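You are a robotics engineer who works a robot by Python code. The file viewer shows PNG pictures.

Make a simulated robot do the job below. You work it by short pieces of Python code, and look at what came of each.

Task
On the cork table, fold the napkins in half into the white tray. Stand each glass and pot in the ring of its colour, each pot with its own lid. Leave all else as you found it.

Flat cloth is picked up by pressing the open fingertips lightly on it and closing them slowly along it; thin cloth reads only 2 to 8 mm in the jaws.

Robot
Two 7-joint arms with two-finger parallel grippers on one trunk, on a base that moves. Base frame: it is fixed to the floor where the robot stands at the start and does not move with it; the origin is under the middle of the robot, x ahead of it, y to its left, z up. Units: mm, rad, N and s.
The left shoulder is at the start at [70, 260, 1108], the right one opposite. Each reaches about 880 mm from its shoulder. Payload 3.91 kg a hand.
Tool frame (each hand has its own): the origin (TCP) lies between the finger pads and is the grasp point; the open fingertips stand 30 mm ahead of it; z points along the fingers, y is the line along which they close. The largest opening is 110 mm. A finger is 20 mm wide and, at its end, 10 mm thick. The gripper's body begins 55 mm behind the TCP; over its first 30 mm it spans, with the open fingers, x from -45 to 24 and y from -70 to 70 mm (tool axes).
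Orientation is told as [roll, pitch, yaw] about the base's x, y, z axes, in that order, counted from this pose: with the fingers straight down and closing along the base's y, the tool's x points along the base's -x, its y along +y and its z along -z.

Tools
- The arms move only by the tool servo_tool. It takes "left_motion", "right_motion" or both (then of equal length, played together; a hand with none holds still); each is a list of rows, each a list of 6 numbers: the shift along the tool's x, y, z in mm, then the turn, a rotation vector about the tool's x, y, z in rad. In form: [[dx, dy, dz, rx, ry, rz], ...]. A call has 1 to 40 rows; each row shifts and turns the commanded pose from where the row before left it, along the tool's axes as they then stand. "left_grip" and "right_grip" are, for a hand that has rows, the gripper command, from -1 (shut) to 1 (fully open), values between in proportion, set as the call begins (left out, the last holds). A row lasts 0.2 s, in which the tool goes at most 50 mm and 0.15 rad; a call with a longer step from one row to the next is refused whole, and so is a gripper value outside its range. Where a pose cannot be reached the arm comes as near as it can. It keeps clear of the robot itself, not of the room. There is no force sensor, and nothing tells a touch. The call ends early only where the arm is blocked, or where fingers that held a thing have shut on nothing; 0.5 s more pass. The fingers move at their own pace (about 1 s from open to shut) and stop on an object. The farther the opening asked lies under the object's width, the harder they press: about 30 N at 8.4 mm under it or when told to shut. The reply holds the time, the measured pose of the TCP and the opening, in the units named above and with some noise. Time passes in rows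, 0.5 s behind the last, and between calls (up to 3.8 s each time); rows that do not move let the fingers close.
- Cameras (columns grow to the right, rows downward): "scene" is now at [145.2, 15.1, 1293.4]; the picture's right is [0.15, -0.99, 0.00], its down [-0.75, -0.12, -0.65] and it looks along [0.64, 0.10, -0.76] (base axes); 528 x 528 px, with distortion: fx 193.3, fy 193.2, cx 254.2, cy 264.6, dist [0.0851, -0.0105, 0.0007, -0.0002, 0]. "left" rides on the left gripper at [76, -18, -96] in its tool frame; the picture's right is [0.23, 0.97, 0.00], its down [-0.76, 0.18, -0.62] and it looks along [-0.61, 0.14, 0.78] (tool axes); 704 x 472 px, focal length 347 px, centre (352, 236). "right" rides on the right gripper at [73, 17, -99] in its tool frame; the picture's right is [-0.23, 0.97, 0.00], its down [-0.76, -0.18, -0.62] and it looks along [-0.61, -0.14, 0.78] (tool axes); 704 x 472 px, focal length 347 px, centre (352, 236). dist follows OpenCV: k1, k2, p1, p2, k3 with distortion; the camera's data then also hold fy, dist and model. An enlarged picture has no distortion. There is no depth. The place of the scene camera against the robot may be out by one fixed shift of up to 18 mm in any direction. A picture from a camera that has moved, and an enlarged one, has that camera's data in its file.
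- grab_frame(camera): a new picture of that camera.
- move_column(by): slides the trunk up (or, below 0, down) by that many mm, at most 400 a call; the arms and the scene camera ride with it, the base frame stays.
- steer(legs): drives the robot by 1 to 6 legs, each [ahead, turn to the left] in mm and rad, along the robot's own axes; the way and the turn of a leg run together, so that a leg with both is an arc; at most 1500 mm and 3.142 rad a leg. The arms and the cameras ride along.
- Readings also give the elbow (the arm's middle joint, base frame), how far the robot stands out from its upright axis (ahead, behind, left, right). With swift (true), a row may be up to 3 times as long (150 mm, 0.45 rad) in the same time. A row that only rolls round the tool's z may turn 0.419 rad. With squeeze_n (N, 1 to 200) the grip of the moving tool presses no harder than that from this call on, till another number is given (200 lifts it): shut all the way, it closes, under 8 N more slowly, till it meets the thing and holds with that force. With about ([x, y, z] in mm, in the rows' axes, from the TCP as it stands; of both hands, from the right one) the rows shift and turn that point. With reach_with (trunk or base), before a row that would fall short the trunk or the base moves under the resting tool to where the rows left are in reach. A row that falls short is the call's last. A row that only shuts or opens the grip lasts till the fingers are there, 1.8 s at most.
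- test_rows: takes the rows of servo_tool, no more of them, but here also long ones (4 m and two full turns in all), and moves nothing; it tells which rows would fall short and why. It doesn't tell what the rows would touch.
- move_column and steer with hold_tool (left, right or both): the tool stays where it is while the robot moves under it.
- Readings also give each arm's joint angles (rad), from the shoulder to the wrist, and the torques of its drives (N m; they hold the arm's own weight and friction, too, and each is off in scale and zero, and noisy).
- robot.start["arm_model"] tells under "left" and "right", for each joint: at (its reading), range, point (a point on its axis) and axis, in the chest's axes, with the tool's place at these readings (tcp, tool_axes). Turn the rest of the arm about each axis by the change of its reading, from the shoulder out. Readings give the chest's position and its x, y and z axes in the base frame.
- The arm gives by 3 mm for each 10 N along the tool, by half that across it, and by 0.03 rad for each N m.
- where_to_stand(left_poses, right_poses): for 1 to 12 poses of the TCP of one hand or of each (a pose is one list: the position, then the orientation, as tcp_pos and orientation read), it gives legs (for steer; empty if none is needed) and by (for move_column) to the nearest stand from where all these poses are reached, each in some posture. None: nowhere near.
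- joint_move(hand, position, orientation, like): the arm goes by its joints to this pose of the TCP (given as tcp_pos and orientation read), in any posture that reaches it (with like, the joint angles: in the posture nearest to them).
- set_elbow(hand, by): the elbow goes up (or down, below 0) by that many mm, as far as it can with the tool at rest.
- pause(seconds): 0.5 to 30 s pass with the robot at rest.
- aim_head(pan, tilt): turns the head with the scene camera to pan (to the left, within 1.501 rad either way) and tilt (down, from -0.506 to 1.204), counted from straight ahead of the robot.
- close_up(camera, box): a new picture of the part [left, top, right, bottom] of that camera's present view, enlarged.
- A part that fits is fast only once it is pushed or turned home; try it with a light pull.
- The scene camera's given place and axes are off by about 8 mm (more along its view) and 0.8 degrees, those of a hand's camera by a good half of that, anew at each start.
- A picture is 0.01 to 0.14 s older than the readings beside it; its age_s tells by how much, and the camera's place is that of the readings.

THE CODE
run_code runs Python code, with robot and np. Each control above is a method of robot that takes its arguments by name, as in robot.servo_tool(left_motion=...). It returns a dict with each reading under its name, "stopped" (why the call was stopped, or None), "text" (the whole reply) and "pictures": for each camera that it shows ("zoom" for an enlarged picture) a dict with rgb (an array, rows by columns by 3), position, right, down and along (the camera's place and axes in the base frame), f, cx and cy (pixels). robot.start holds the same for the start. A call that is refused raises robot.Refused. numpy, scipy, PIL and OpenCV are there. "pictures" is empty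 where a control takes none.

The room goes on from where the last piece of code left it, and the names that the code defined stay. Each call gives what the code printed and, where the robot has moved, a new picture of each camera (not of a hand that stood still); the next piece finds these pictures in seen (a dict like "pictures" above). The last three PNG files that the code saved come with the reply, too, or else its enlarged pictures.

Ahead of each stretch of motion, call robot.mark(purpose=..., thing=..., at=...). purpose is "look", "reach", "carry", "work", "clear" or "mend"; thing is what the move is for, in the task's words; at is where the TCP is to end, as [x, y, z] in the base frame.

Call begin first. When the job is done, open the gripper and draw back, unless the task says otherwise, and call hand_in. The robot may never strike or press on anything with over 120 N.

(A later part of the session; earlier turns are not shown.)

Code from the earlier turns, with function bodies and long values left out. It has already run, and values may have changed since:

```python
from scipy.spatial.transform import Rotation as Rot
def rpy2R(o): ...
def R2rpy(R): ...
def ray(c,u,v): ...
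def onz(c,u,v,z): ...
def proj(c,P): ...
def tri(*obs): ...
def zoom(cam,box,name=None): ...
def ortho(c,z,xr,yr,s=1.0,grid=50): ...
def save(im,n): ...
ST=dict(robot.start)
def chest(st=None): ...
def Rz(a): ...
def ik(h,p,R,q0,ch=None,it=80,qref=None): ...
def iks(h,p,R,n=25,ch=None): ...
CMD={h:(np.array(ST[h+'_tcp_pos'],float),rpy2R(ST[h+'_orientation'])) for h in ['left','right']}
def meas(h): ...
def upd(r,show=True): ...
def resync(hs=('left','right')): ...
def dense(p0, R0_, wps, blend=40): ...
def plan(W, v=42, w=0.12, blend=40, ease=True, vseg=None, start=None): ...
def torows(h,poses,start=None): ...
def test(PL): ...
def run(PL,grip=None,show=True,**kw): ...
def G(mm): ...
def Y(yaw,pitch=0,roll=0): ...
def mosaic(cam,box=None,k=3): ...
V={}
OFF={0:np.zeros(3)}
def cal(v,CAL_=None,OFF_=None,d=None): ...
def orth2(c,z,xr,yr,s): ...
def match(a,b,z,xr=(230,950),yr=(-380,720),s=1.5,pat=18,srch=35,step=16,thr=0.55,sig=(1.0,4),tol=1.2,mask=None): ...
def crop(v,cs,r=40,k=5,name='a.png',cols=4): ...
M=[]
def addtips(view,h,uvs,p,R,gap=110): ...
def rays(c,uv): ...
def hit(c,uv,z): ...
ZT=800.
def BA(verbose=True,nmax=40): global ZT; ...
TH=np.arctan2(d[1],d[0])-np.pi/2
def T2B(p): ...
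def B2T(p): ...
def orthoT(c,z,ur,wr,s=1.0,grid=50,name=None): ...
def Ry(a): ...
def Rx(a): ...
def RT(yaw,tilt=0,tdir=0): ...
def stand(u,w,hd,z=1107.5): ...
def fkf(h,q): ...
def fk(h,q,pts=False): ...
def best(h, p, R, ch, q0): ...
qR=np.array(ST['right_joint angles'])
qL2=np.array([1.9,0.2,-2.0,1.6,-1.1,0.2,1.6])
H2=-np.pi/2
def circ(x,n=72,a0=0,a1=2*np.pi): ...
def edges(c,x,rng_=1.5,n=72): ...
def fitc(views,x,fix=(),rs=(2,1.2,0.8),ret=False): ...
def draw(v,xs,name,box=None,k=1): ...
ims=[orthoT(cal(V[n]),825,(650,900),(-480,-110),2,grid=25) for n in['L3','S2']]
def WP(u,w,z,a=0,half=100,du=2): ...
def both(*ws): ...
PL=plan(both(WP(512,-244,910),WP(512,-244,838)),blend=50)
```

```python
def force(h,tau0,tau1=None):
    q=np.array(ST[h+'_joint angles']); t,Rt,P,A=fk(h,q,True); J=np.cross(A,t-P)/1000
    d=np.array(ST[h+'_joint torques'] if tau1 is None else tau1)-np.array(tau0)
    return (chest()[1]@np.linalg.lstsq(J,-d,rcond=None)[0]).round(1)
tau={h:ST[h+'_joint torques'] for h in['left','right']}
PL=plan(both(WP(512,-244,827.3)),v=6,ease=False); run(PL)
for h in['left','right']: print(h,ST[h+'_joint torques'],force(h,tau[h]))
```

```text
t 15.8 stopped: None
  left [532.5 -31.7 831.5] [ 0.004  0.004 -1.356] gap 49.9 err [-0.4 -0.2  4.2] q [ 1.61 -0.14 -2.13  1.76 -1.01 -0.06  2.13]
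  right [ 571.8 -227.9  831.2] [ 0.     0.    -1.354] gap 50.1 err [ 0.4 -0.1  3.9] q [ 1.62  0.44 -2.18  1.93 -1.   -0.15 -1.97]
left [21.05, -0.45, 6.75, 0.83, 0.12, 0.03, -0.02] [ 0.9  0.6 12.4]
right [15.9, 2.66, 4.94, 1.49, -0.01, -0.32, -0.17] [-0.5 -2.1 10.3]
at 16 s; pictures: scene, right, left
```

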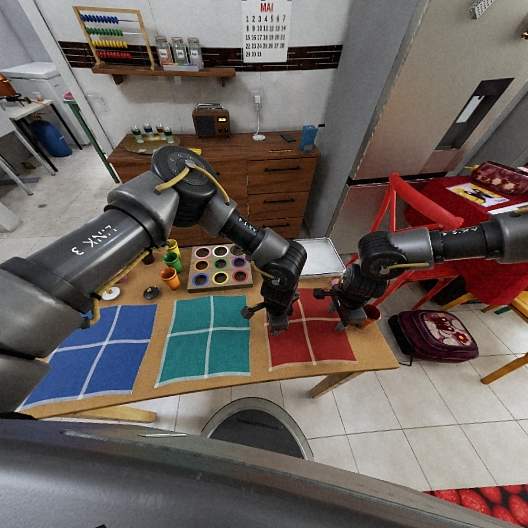

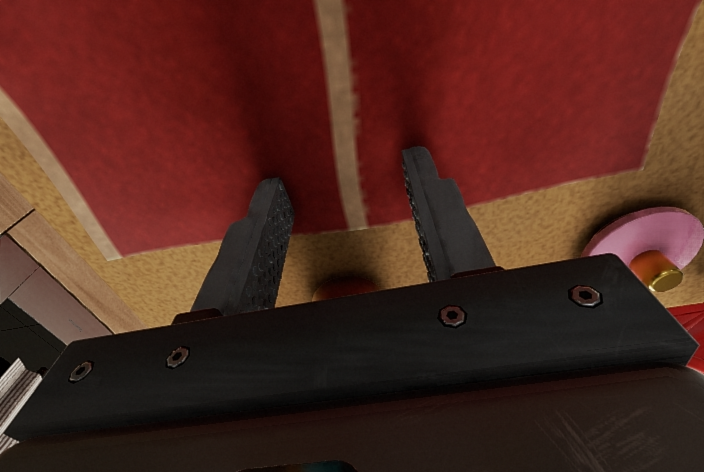

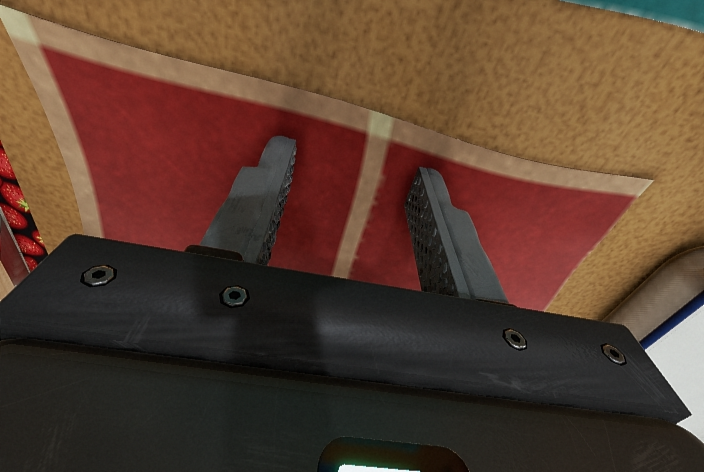

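```python
def hold(n,hs=('left','right')): return {h:[CMD[h]]*n for h in hs}
robot.mark(purpose='work',thing='red napkin',at=[float(x) for x in T2B([514,-144,830]).round()])
w_=WP(512,-244,829.2)
run({h:[w_[h]]*6 for h in w_},grip={'left':-1,'right':-1},squeeze_n=25)
for h in['left','right']: print(h,force(h,tau[h]))
```

```text
t 17.5 stopped: None
  left [532.7 -32.1 831.5] [ 0.002  0.    -1.361] gap 2.1 err [-0.2 -0.6  2.3] q [ 1.61 -0.14 -2.13  1.76 -1.01 -0.06  2.12]
  right [ 571.9 -227.5  831.2] [ 0.    -0.002 -1.356] gap 2.2 err [0.5 0.3 2. ] q [ 1.62  0.44 -2.18  1.93 -1.   -0.15 -1.97]
left [-0.7  1.3  7.7]
right [-0.5 -1.4  6.5]
at 18 s; pictures: scene, right, left
```

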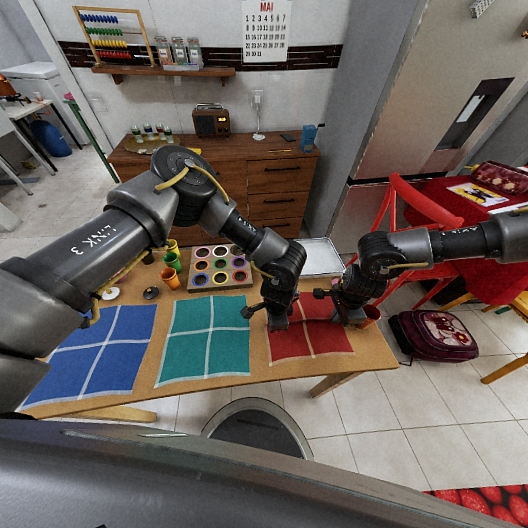

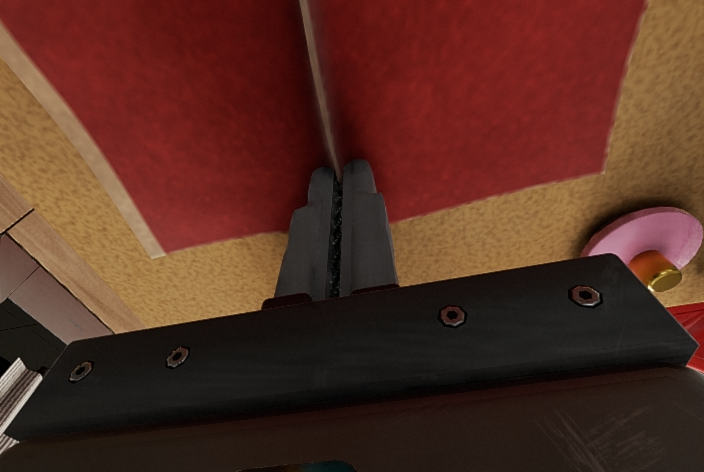

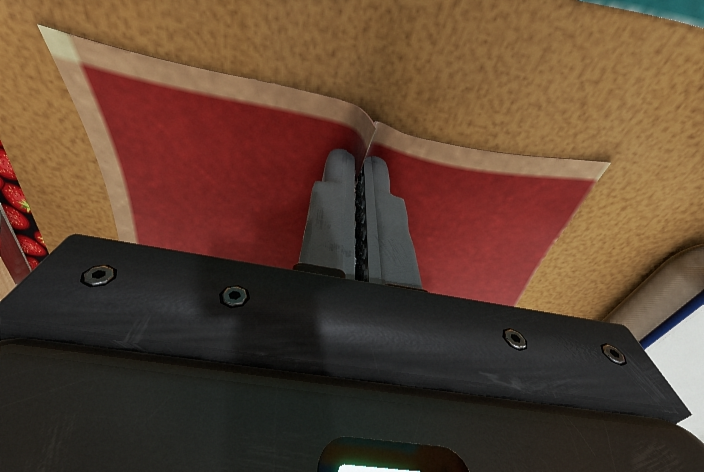

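```python
robot.mark(purpose='carry',thing='red napkin',at=[float(x) for x in T2B([730,-196,840]).round()])
PL=plan(both(WP(512,-244,985),WP(600,-265,990,0.12,du=1)),v=28,blend=45); test(PL); run(PL)
z=zoom('scene',[240,230,400,390],'a.png')
```

```text
every row is in reach
t 20.0 stopped: None
  left [622.6 -34.3 990. ] [ 0.117 -0.004 -1.36 ] gap 1.9 err [ 0.3 -0.8 -0. ] q [ 1.93 -0.08 -1.99  1.68 -1.14  0.2   2.01]
  right [ 663.7 -230.1  989.3] [ 0.12  -0.002 -1.356] gap 2.1 err [ 0.8 -0.7 -0.7] q [ 1.92  0.46 -2.06  1.83 -1.12  0.11 -2.06]
at 20 s; pictures: scene, right, left, a.png
```

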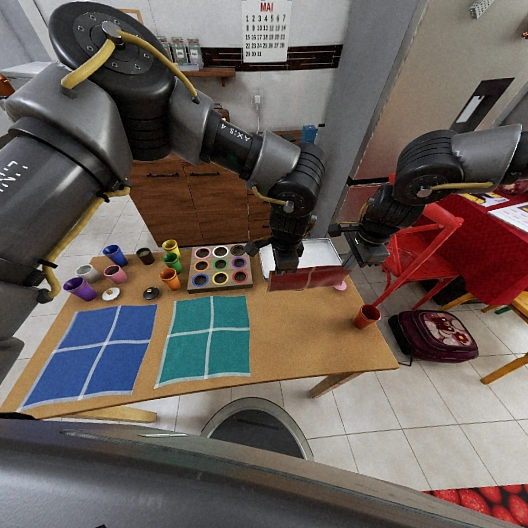

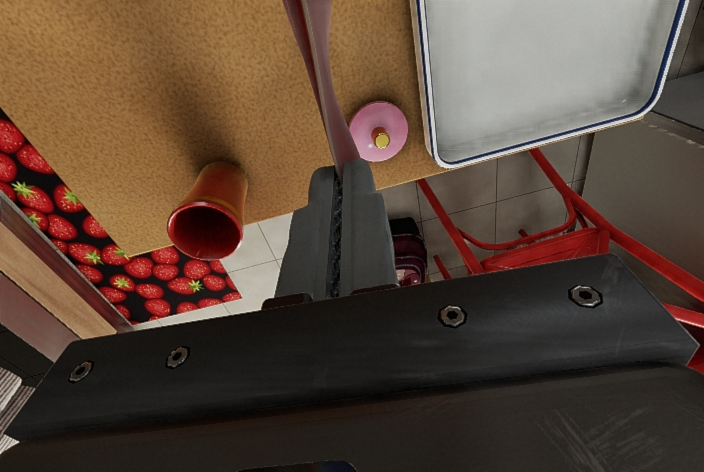

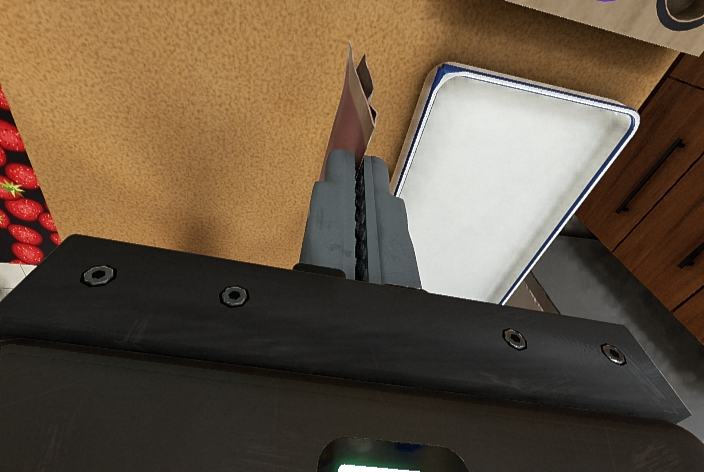

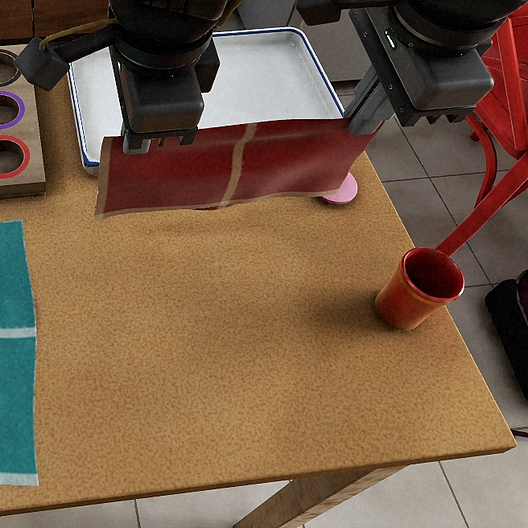

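```python
def TP(u,w,z,a,**k): return WP(u-30*np.sin(a),w,z+30*np.cos(a),a,**k)   # by fingertip
def lay(dz=0,pre=(),u0=0):
    ws=list(pre)+[TP(760,-292,957,0.36,du=0),TP(838+u0,-296,944+dz,0.47,du=0),TP(836+u0,-296,912+dz,0.47,du=0),TP(795+u0,-296,868+dz,0.5,du=0),TP(755+u0,-296,834+dz,0.53,du=0),TP(728+u0,-296,816+dz,0.55,du=0)]
    return plan(both(*ws),vseg=[34]*len(pre)+[32,24,13,20,20,14],blend=[50]*len(pre)+[40,14,14,20,15])
PL=lay(); print(len(PL['left'])); test(PL)
```

```text
20
every row is in reach
at 22 s; pictures: scene
```

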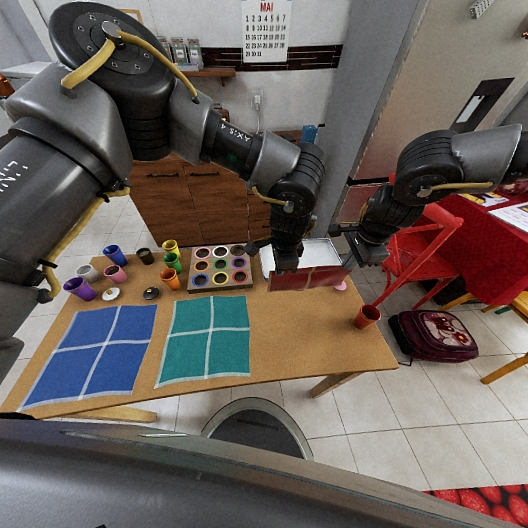

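```python
run(PL)
z=zoom('scene',[250,215,360,325],'a.png')
```

```text
t 26.7 stopped: None
  left [737.6 -40.1 841.2] [ 0.548  0.    -1.361] gap 1.9 err [-0.1  0.1 -0.4] q [ 1.49 -0.2  -2.07  1.18 -1.16 -0.44  1.69]
  right [ 781.  -235.3  841.5] [ 0.548  0.003 -1.358] gap 1.9 err [ 0.8  0.3 -0.1] q [ 1.56  0.45 -2.18  1.49 -0.56 -0.35 -2.4 ]
at 27 s; pictures: scene, right, left, a.png
```

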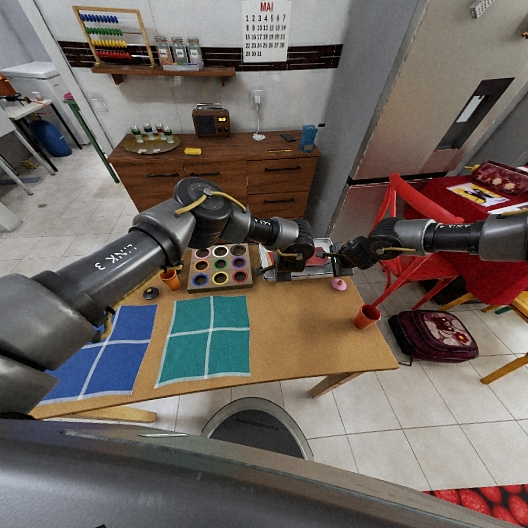

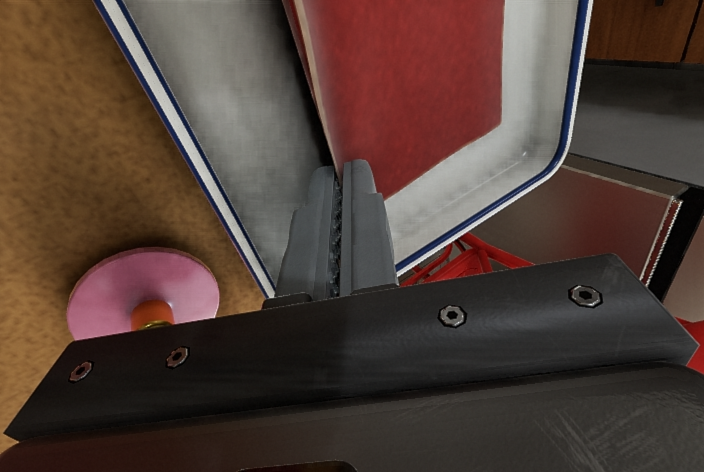

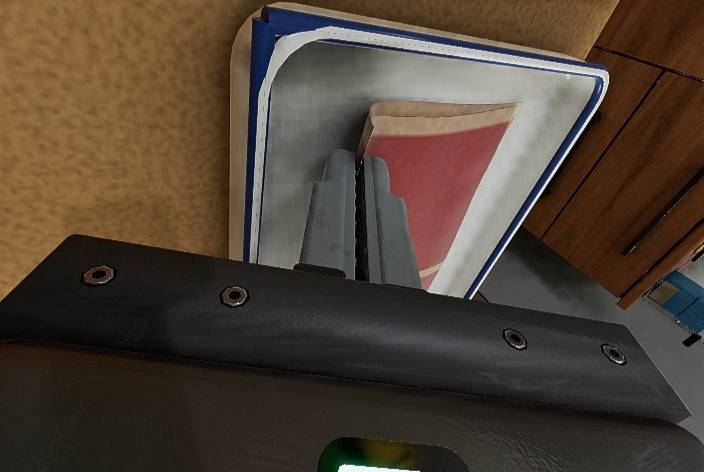

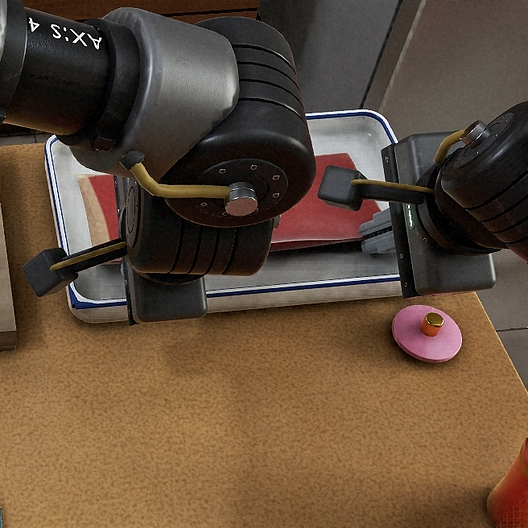

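```python
def release(back=60):
    PL={h:[CMD[h]]*2+[(CMD[h][0]-CMD[h][1][:,2]*s,CMD[h][1]) for s in(8,22,40,back)] for h in['left','right']}
    return PL
PLr=release()
PL=plan(both(WP(600,-130,905,0.22),WP(512,56,885),WP(512,56,845),WP(512,56,829.2)),vseg=[42,42,25,8],blend=[60,35,0],start={h:PLr[h][-1] for h in PLr})
test({h:PLr[h]+PL[h] for h in PL}); print(len(PL['left']))
robot.mark(purpose='clear',thing='red napkin',at=[float(x) for x in PLr['left'][-1][0].round()])
run(PLr,grip={'left':G(20),'right':G(20)})
```

```text
every row is in reach
14
t 28.9 stopped: None
  left [707.5 -47.3 892.5] [ 0.548 -0.002 -1.356] gap 20.0 err [ 0.4 -0.5 -0.2] q [ 1.58 -0.2  -1.99  1.36 -1.31 -0.43  1.87]
  right [ 750.4 -243.2  892.3] [ 0.55   0.003 -1.358] gap 20.0 err [ 0.9 -0.9 -0.4] q [ 1.67  0.53 -2.16  1.7  -0.66 -0.4  -2.32]
at 29 s; pictures: scene, right, left
```

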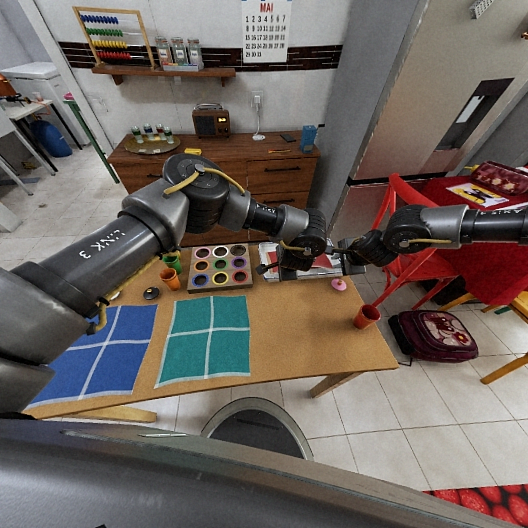

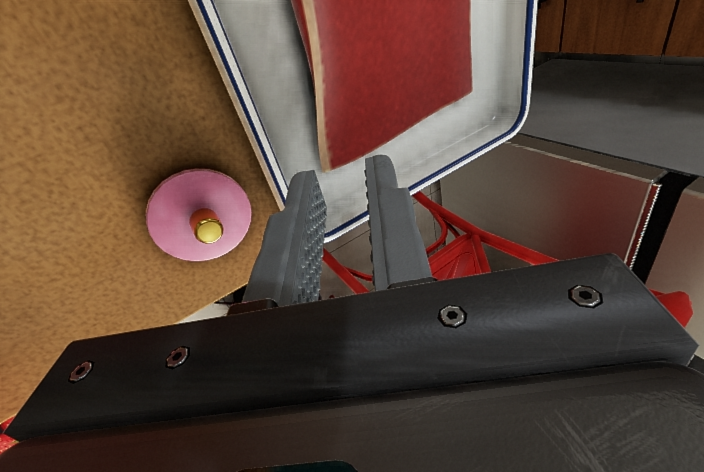

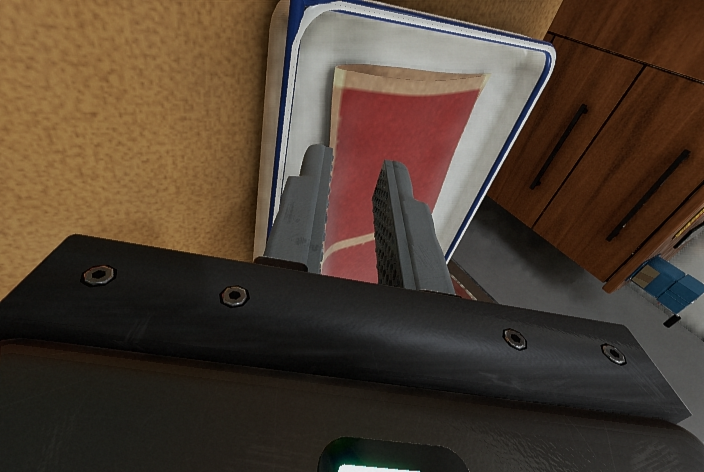

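```python
robot.mark(purpose='reach',thing='teal napkin',at=[float(x) for x in T2B([514,156,830]).round()])
run(PL,grip={'left':G(50),'right':G(50)})
z=zoom('scene',[250,215,360,325]); z['cam']='scene'; orthoT(cal(z),805,(650,900),(-480,-110),2,grid=25,name='a.png');
```

```text
t 31.9 stopped: None
  left [469.1 262.1 831.4] [ 0.003  0.002 -1.36 ] gap 49.9 err [-0.   0.5  2.2] q [ 1.51  0.72 -2.15  2.35 -1.13 -0.46  1.8 ]
  right [507.9  65.3 831.2] [ 0.002  0.002 -1.356] gap 49.9 err [ 0.2 -0.1  2. ] q [ 1.53 -0.3  -2.03  1.6  -1.13 -0.05 -1.5 ]
at 32 s; pictures: scene, right, left, a.png
```

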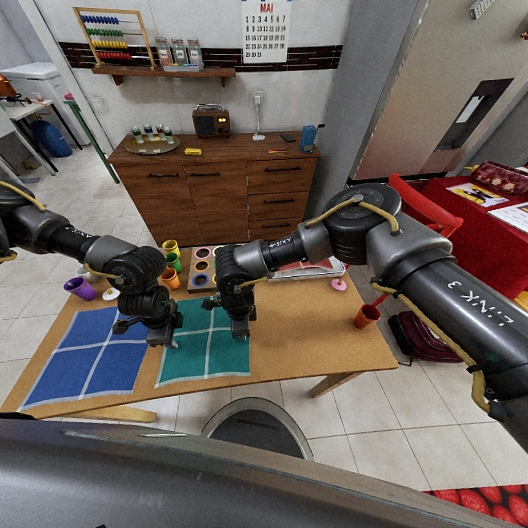

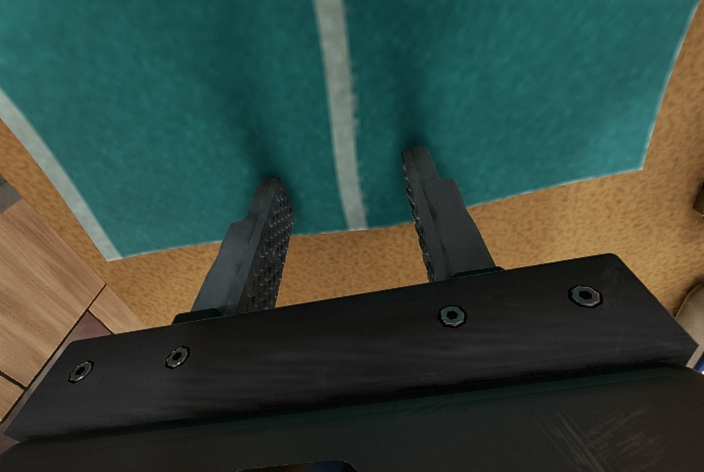

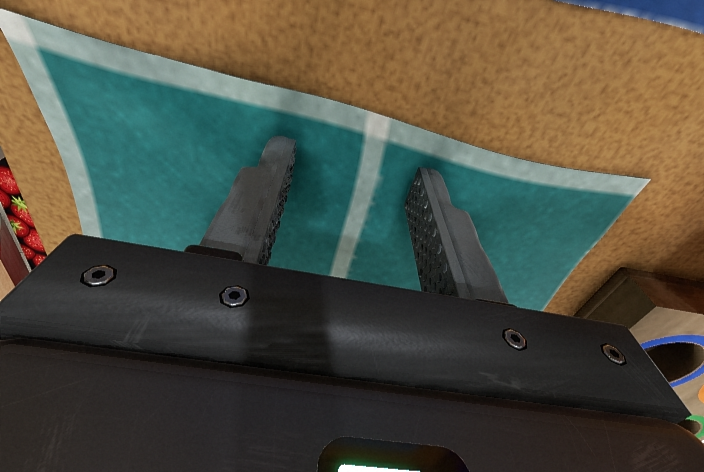

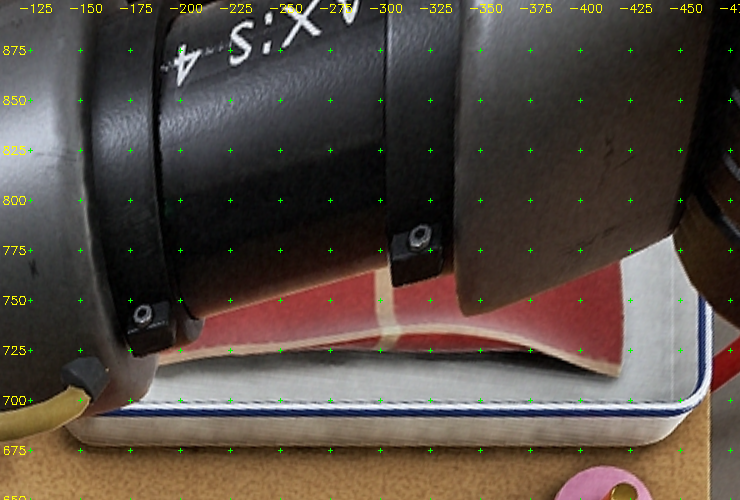

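```python
MT={}
for h in['left','right']:
    p,R=meas(h); c=seen[h]; MT[h]=(R.T@(c['position']-p),R.T@np.stack([c['right'],c['down'],c['along']],1))
def camat(h,p,R):
    B=R@MT[h][1]; return cal(dict(cam=h,position=np.array(p)+R@MT[h][0],right=B[:,0],down=B[:,1],along=B[:,2],f=347.4,cx=351.5,cy=235.5))
cl=camat('left',[707.5,-47.3,892.5],rpy2R([0.548,-0.002,-1.356])); cr=camat('right',[750.4,-243.2,892.3],rpy2R([0.55,0.003,-1.358]))
print(B2T(hit(cl,[(487,73),(335,66),(455,165)],805)).round(),B2T(hit(cr,[(471,92),(325,171),(470,0)],805)).round())
robot.mark(purpose='work',thing='teal napkin',at=[float(x) for x in T2B([514,156,830]).round()])
run(hold(5),grip={'left':-1,'right':-1},squeeze_n=25)
```

```text
[[ 836. -166.  805.]
 [ 716. -171.  805.]
 [ 846. -238.  805.]] [[ 837. -416.  805.]
 [ 714. -420.  805.]
 [ 838. -360.  805.]]
t 34.7 stopped: None
  left [468.6 261.3 831.5] [ 0.004  0.    -1.356] gap 1.9 err [-0.5 -0.3  2.3] q [ 1.51  0.72 -2.15  2.36 -1.13 -0.46  1.8 ]
  right [507.6  65.6 831.2] [-0.003 -0.004 -1.358] gap 2.1 err [-0.1  0.2  2. ] q [ 1.53 -0.31 -2.03  1.6  -1.13 -0.05 -1.5 ]
at 35 s; pictures: scene, right, left
```

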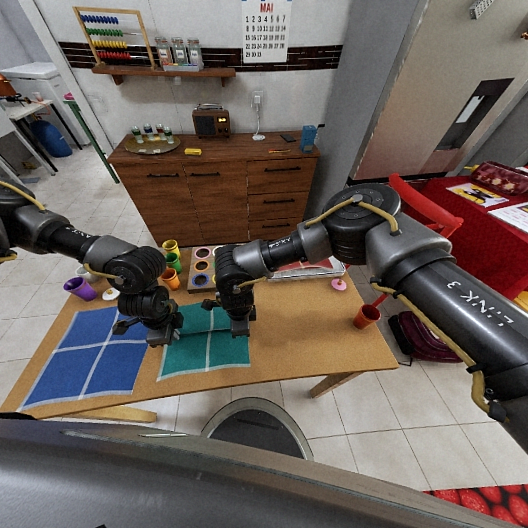

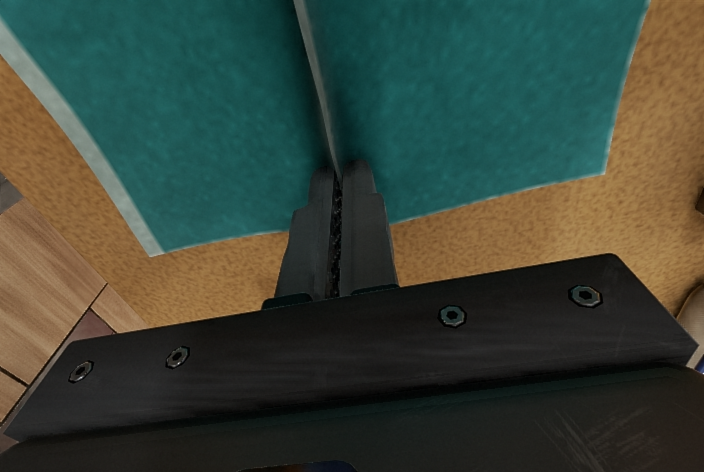

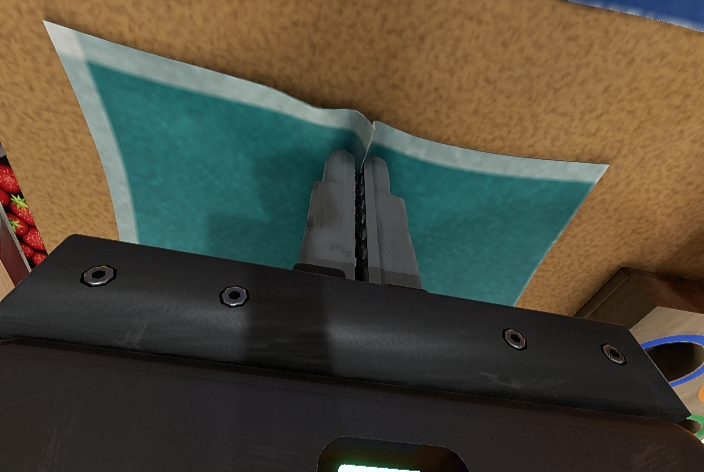

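```python
PL=plan(both(WP(514,52,945),WP(545,-40,992,0.12,du=1),WP(630,-245,995,0.22,du=0)),vseg=[27,34,38],blend=[25,50]); r=test(PL)
if 'every row' in r['text']:
    robot.mark(purpose='carry',thing='teal napkin',at=[float(x) for x in T2B([710,-196,845]).round()])
    run(PL); z=zoom('scene',[240,205,380,345],'a.png')
```

```text
left hand would fall short: row 5 (row 5: joint 3, 4 at its end (1 is at the shoulder); short by 17.0 mm and 0.0 rad; another posture of the arm reaches the last pose; with reach_with the robot looks for a place from which the rows are in reach)
at 35 s; pictures: scene
```

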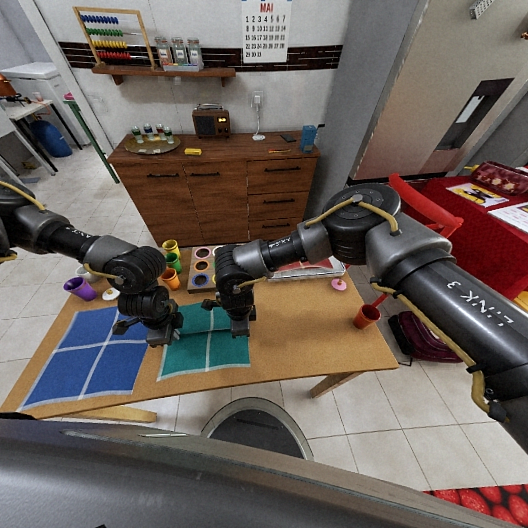

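```python
for a,b in[((530,40,935),(570,-50,992,0.05)),((540,35,935),(585,-50,992,0.05)),((550,30,935),(595,-50,992,0.0))]:
    PL=plan(both(WP(*a),WP(*b,du=1),WP(630,-245,995,0.22,du=0)),vseg=[27,34,38],blend=[25,50]); r=test(PL)
    if 'every row' in r['text']: print(a,b); break
```

```text
every row is in reach
(530, 40, 935) (570, -50, 992, 0.05)
at 35 s; pictures: scene
```

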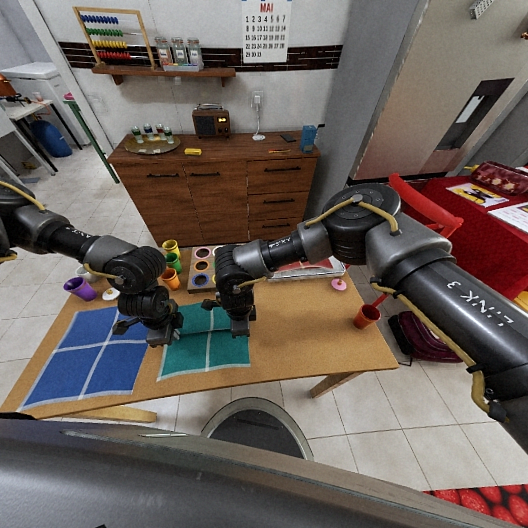

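```python
robot.mark(purpose='carry',thing='teal napkin',at=[float(x) for x in T2B([710,-196,845]).round()])
run(PL); z=zoom('scene',[240,205,380,345],'a.png')
```

```text
t 38.0 stopped: None
  left [646.8  -7.9 994.4] [ 0.22  -0.004 -1.354] gap 1.9 err [ 0.4 -0.1 -0.6] q [ 1.93 -0.04 -2.    1.72 -1.18  0.09  1.99]
  right [ 689.6 -203.3  994.5] [ 0.223  0.    -1.356] gap 1.9 err [ 0.7 -0.  -0.5] q [ 1.89  0.43 -2.    1.8  -1.12  0.02 -2.05]
at 38 s; pictures: scene, right, left, a.png
```

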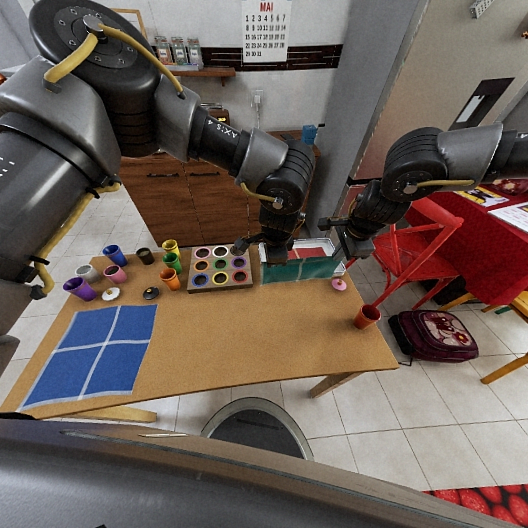

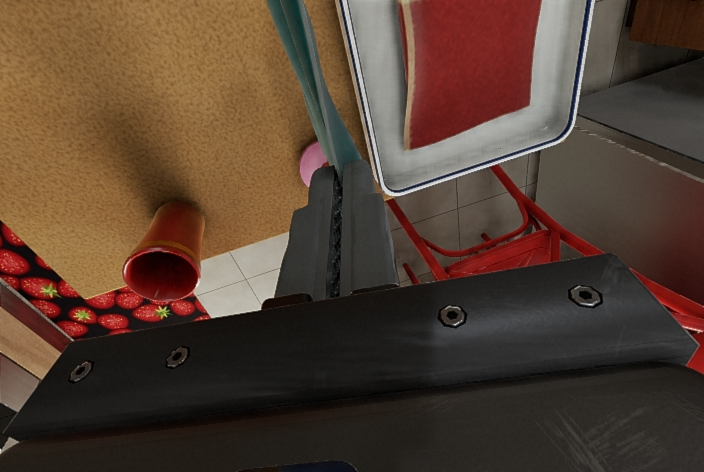

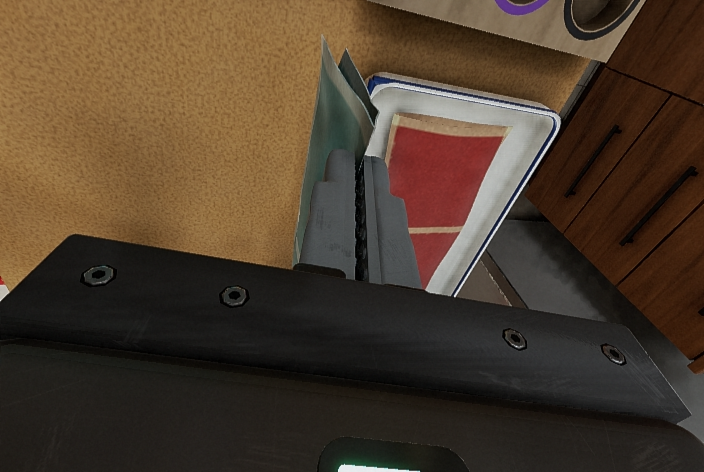

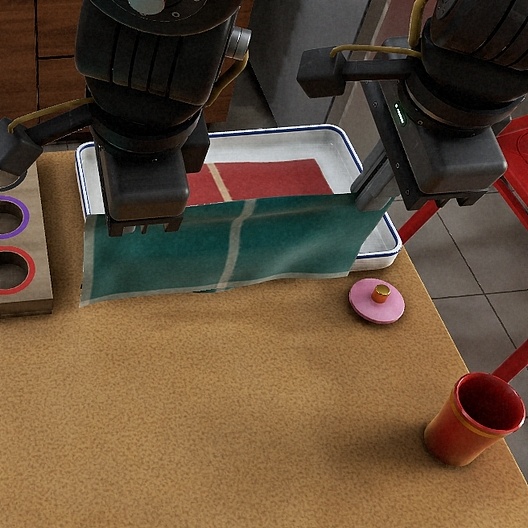

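```python
z=zoom('right',[340,0,600,175],'a.png'); z=zoom('left',[340,100,620,290],'b.png')
```

```text
at 39 s; pictures: a.png, b.png
```

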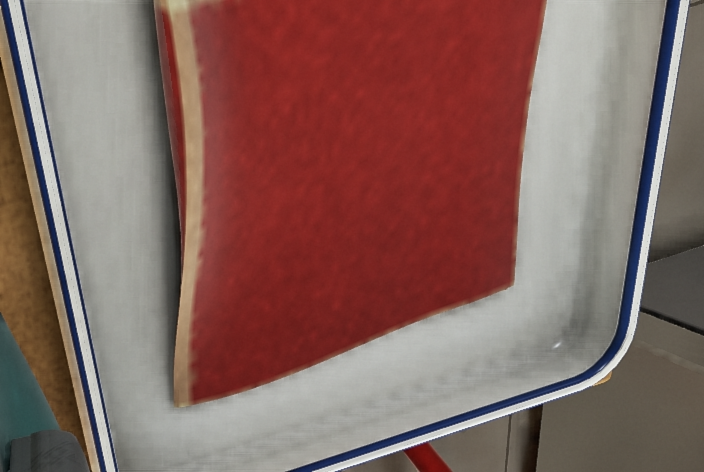

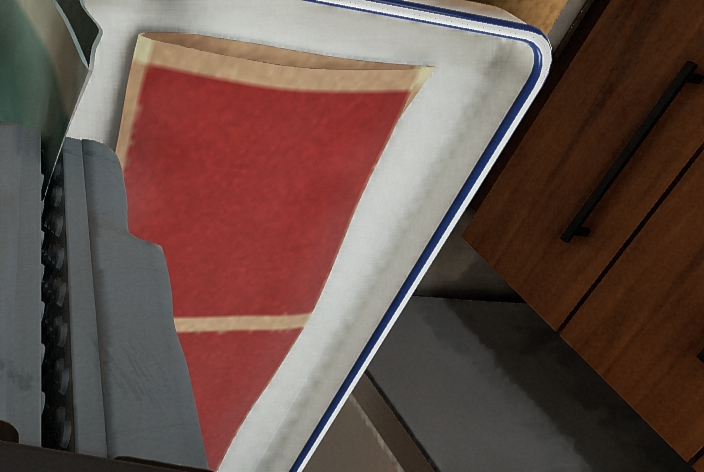

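```python
def lay(dz=0,pre=(),u0=0,aend=0.62):
    ws=list(pre)+[TP(760,-294,960+dz/2,0.36,du=0),TP(836+u0,-297,944+dz,0.47,du=0),TP(834+u0,-297,912+dz,0.47,du=0),TP(794+u0,-297,868+dz,0.52,du=0),TP(755+u0,-297,834+dz,0.57,du=0),TP(728+u0,-297,817+dz,aend,du=0)]
    return plan(both(*ws),vseg=[34]*len(pre)+[32,24,13,20,20,14],blend=[50]*len(pre)+[40,14,14,20,15])
PL=lay(7); r=test(PL)
if 'every row' in r['text']: run(PL)
```

```text
every row is in reach
t 42.9 stopped: None
  left [736.1 -41.5 848.3] [ 0.62  -0.003 -1.358] gap 1.9 err [-0.1  0.  -0.1] q [ 1.5  -0.22 -2.09  1.21 -1.18 -0.51  1.76]
  right [ 779.8 -236.8  847.8] [ 0.616  0.002 -1.356] gap 1.9 err [ 1.1  0.2 -0.6] q [ 1.53  0.5  -2.13  1.54 -0.53 -0.44 -2.46]
at 43 s; pictures: scene, right, left
```

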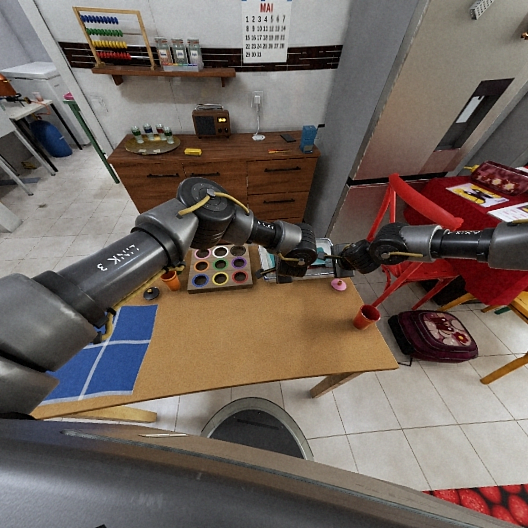

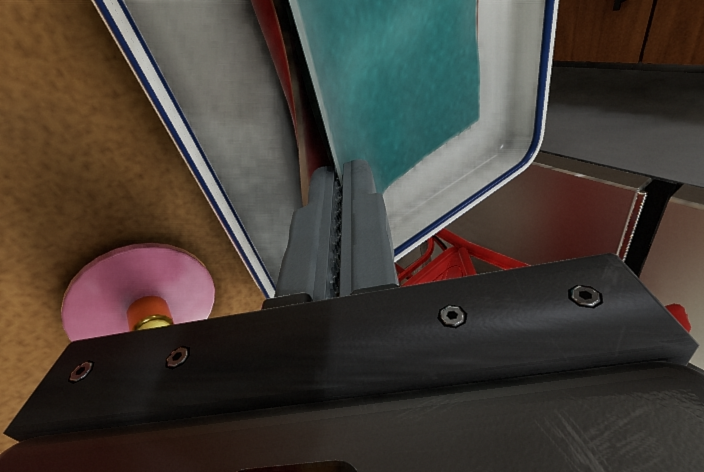

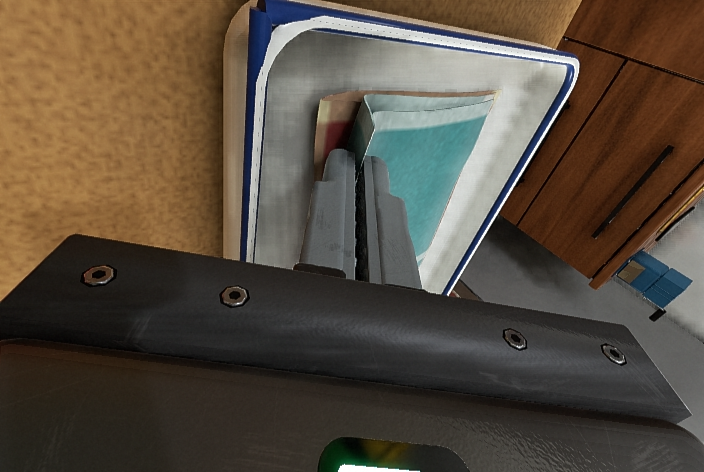

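```python
cb=B2T(chest()[0]); hd0=np.arctan2(chest()[1][1,0],chest()[1][0,0])-TH; print(cb,hd0)
for hd in(0.25,0.35,0.45,0.55):
    ch=stand(cb[0],cb[1],hd,cb[2]); o=[]
    for (u,w,z) in[(512,357,829),(512,357,940),(512,357,990),(500,320,1040),(480,300,1040)]:
        w_=WP(u,w,z); o.append((float(best('left',*w_['left'],ch,qL2)[0]),float(best('right',*w_['right'],ch,qR)[0])))
    print(hd,o)
```

```text
[ 127.915  -31.088 1229.3  ] -0.25961429334195535
0.25 [(0.44, -0.18), (0.34, -0.13), (0.3, -0.13), (0.29, 0.0), (0.3, 0.05)]
0.35 [(0.44, -0.01), (0.37, 0.01), (0.34, 0.02), (0.33, 0.12), (0.34, 0.16)]
0.45 [(0.44, 0.12), (0.38, 0.14), (0.36, 0.15), (0.36, 0.23), (0.37, 0.26)]
0.55 [(0.44, 0.24), (0.39, 0.25), (0.37, 0.26), (0.38, 0.34), (0.4, 0.35)]
at 43 s; pictures: none, as the robot has not moved
```

```python
def rotabout(w_,ang):
    c=chest()[0]*[1,1,0]; Q=Rz(ang); return {h:(Q@(p-c)+c,Q@R) for h,(p,R) in w_.items()}
PLr=release(); D=0.76
w1=rotabout(WP(505,350,965),-D)
PL=plan(both(w1),v=42,start={h:PLr[h][-1] for h in PLr})
r=test({h:PLr[h]+PL[h] for h in PL})
if 'every row' in r['text']:
    robot.mark(purpose='clear',thing='teal napkin',at=[float(x) for x in PLr['left'][-1][0].round()])
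    run(PLr,grip={'left':G(20),'right':G(20)})
    za=zoom('left',[240,20,640,288],'a.png'); zb=zoom('right',[240,0,600,241],'b.png')
```

```text
every row is in reach
t 45.1 stopped: None
  left [702.1 -48.8 897.3] [ 0.621 -0.003 -1.358] gap 20.0 err [-0.   0.1  0.1] q [ 1.62 -0.24 -2.06  1.42 -1.31 -0.46  1.97]
  right [ 744.6 -244.7  896.9] [ 0.621  0.002 -1.358] gap 20.0 err [-0.  -0.3 -0.3] q [ 1.66  0.58 -2.13  1.77 -0.63 -0.5  -2.35]
at 45 s; pictures: scene, right, left, a.png, b.png
```

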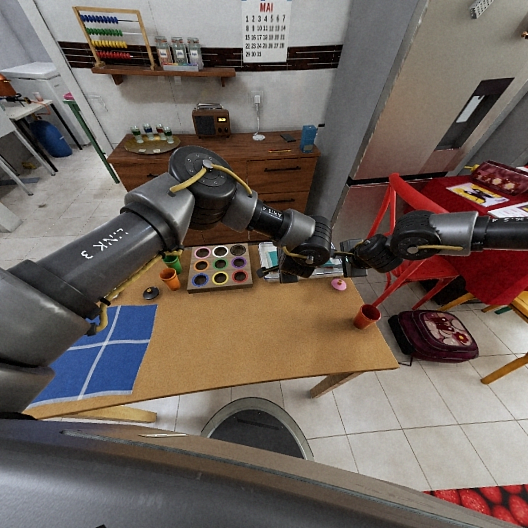

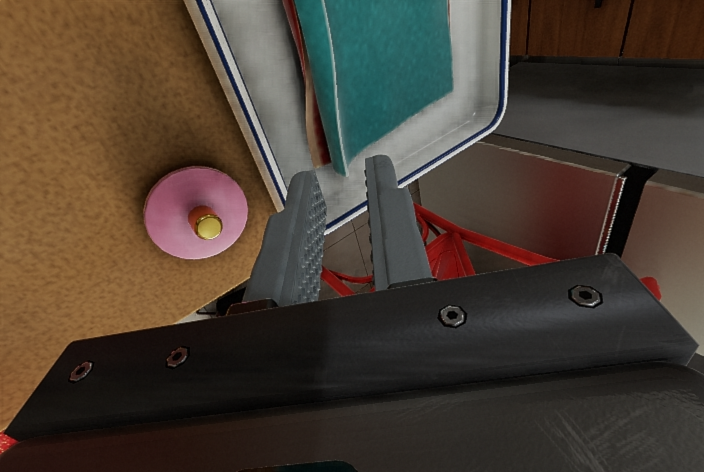

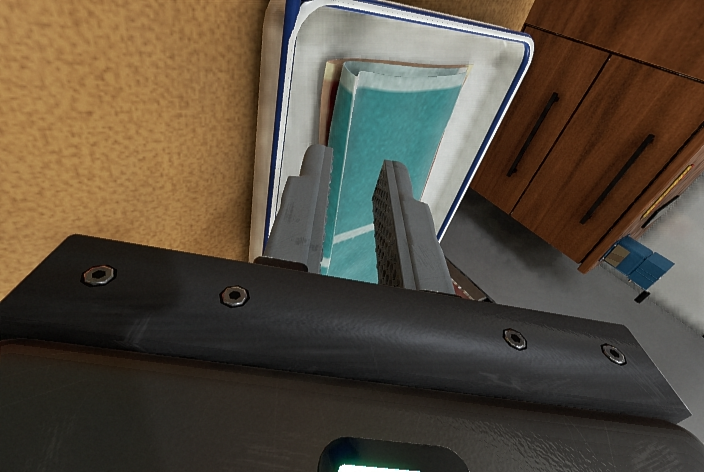

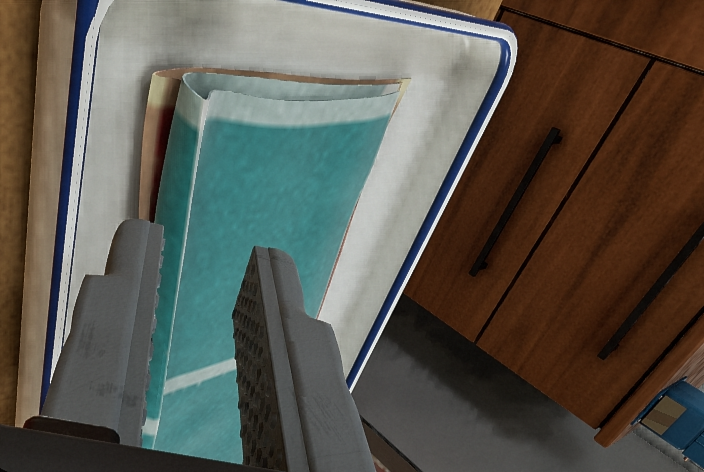

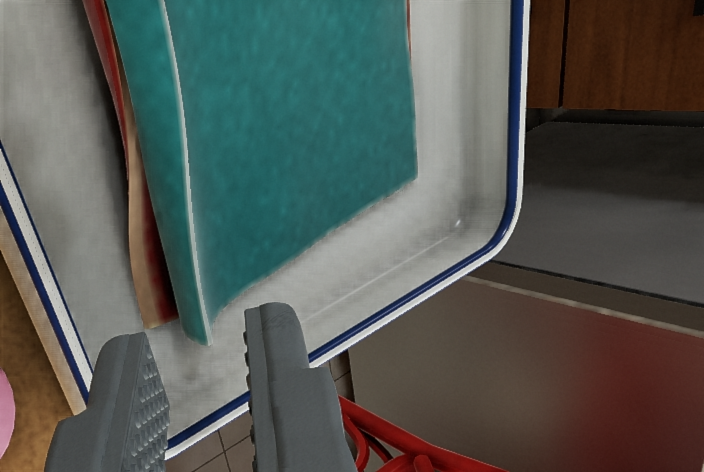

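```python
def onw(c,uv,w):
    p=B2T(c['position']); d=B2T(rays(c,np.array(uv,float))); return (p+d*((w-p[1])/d[:,1])[:,None]).round(0)
za['cam']='left'; zb['cam']='right'
print(onw(cal(za),[(208,97),(195,92),(183,80),(190,73),(214,90),(250,95),(300,98),(400,85),(152,71),(410,79)],-170))
print(onw(cal(zb),[(207,343),(190,340),(213,320),(417,180),(147,328)],-420))
print(onw(cal(za),[(150,425)],-297))
```

```text
[[ 721. -170.  828.]
 [ 719. -170.  824.]
 [ 722. -170.  813.]
 [ 730. -170.  806.]
 [ 728. -170.  821.]
 [ 740. -170.  824.]
 [ 761. -170.  824.]
 [ 844. -170.  798.]
 [ 715. -170.  807.]
 [ 865. -170.  787.]]
[[ 719. -420.  828.]
 [ 717. -420.  821.]
 [ 728. -420.  817.]
 [ 843. -420.  798.]
 [ 713. -420.  801.]]
[[ 726. -297.  831.]]
at 45 s; pictures: none, as the robot has not moved
```

```python
robot.mark(purpose='reach',thing='blue napkin',at=[float(x) for x in T2B([514,457,830]).round()])
run(PL,grip={'left':G(50),'right':G(50)})
ztr=zoom('scene',[250,215,360,325]); ztr['cam']='scene'; orthoT(cal(ztr),810,(650,900),(-480,-110),2,grid=25,name='a.png');
def ride(fn):
    c0,C0=chest(); r=upd(fn(),False); print(r['stopped'],ST['robot x, y, heading'],ST['chest position'])
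    c1,C1=chest()
    for h in CMD:
        p,R=CMD[h]; Q=C1@C0.T; CMD[h]=(Q@(p-c0)+c1,Q@R); m=meas(h)
        print(h,B2T(m[0]).round(1),'cmd-meas',(CMD[h][0]-m[0]).round(1),Rot.from_matrix(CMD[h][1]@m[1].T).as_rotvec().round(3),ST[h+'_finger_gap'])
    return r
ride(lambda:robot.steer(legs=[[0,D]]));
```

```text
t 47.6 stopped: None
  left [706.  211.7 965.2] [ 0.004  0.    -2.115] gap 49.9 err [0.6 0.5 0.2] q [ 1.86  0.46 -2.09  1.62 -1.17  0.24  0.64]
  right [598.2  42.4 964.2] [ 0.002 -0.002 -2.114] gap 49.9 err [ 0.1  0.1 -0.8] q [ 1.79 -0.19 -1.88  1.51 -1.24  0.23 -0.93]
None [131.4, -3.6, 0.692] [132.4, -2.9, 1226.8]
left [521.2 438.9 964.6] cmd-meas [-0.3  0.4  0.4] [-0.     0.003 -0.002] 49.9
right [512.  239.3 964.2] cmd-meas [-0.6  0.1  0.7] [ 0.002  0.003 -0.003] 49.9
at 50 s; pictures: scene, right, left, a.png
```

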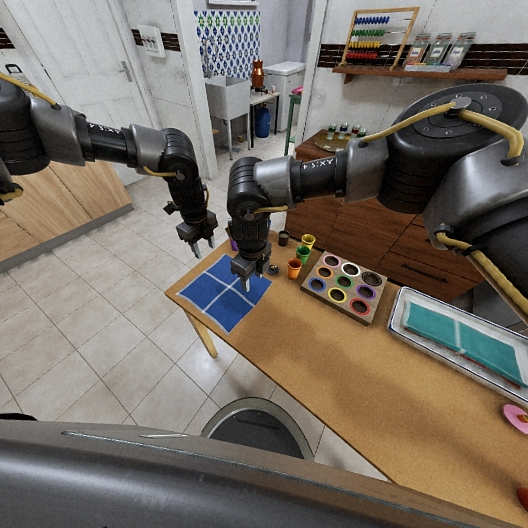

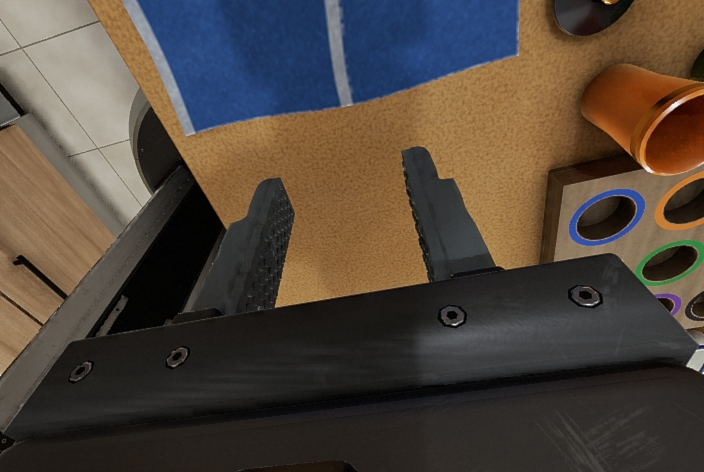

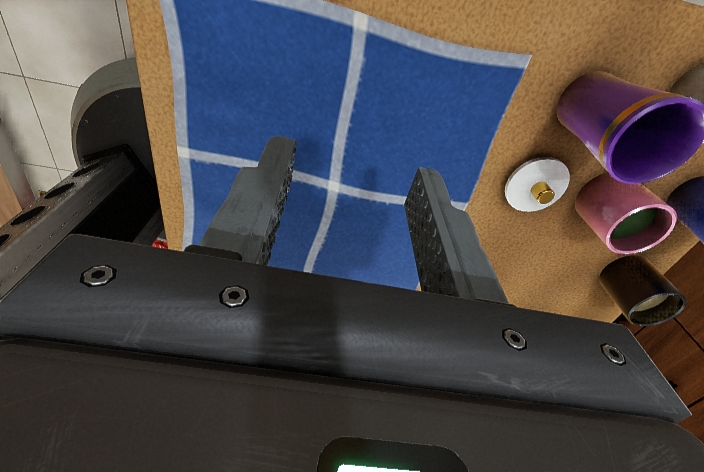

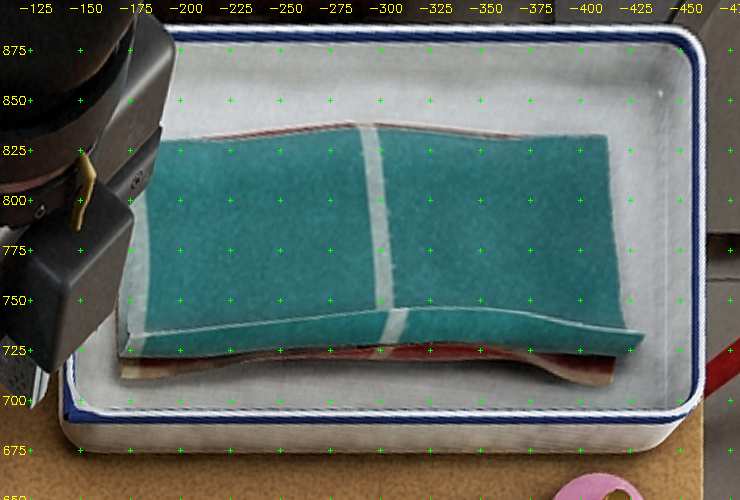

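```python
V['L5']=mosaic('left',box=[230,0,704,320],k=3); V['R5']=mosaic('right',box=[230,0,704,320],k=3)
for a,b in[('L5','S2'),('R5','S2')]:
    m=match(a,b,ZT,xr=(330,850),yr=(150,720),srch=8,thr=0.4,step=12)
    if m: m['pl']='T'; M.append(m)
PL=plan(both(WP(512,357,880),WP(512,357,845),WP(512,357,829.2)),vseg=[35,25,8],blend=[25,0]); r=test(PL)
if 'every row' in r['text']:
    run(PL)
```

```text
L5 S2 329 -> 329 shift [1.675 0.517] sd [0.469 0.407] x 352.0 760.0 y 354.0 630.0
R5 S2 152 -> 152 shift [0.894 1.437] sd [0.155 0.23 ] x 376.0 628.0 y 222.0 378.0
every row is in reach
t 51.8 stopped: None
  left [406.  555.7 831.9] [ 0.002  0.002 -1.354] gap 49.9 err [ 0.8 -0.1  2.7] q [ 1.6   0.44 -2.17  1.45 -0.99  0.09  0.56]
  right [444.4 359.5 831.2] [ 0.002 -0.002 -1.353] gap 49.8 err [0.6 0.  2. ] q [ 1.53 -0.3  -2.07  1.25 -1.09  0.12 -1.09]
at 52 s; pictures: scene, right, left, 176_zoom.png, 177_zoom.png, 178_zoom.png
```

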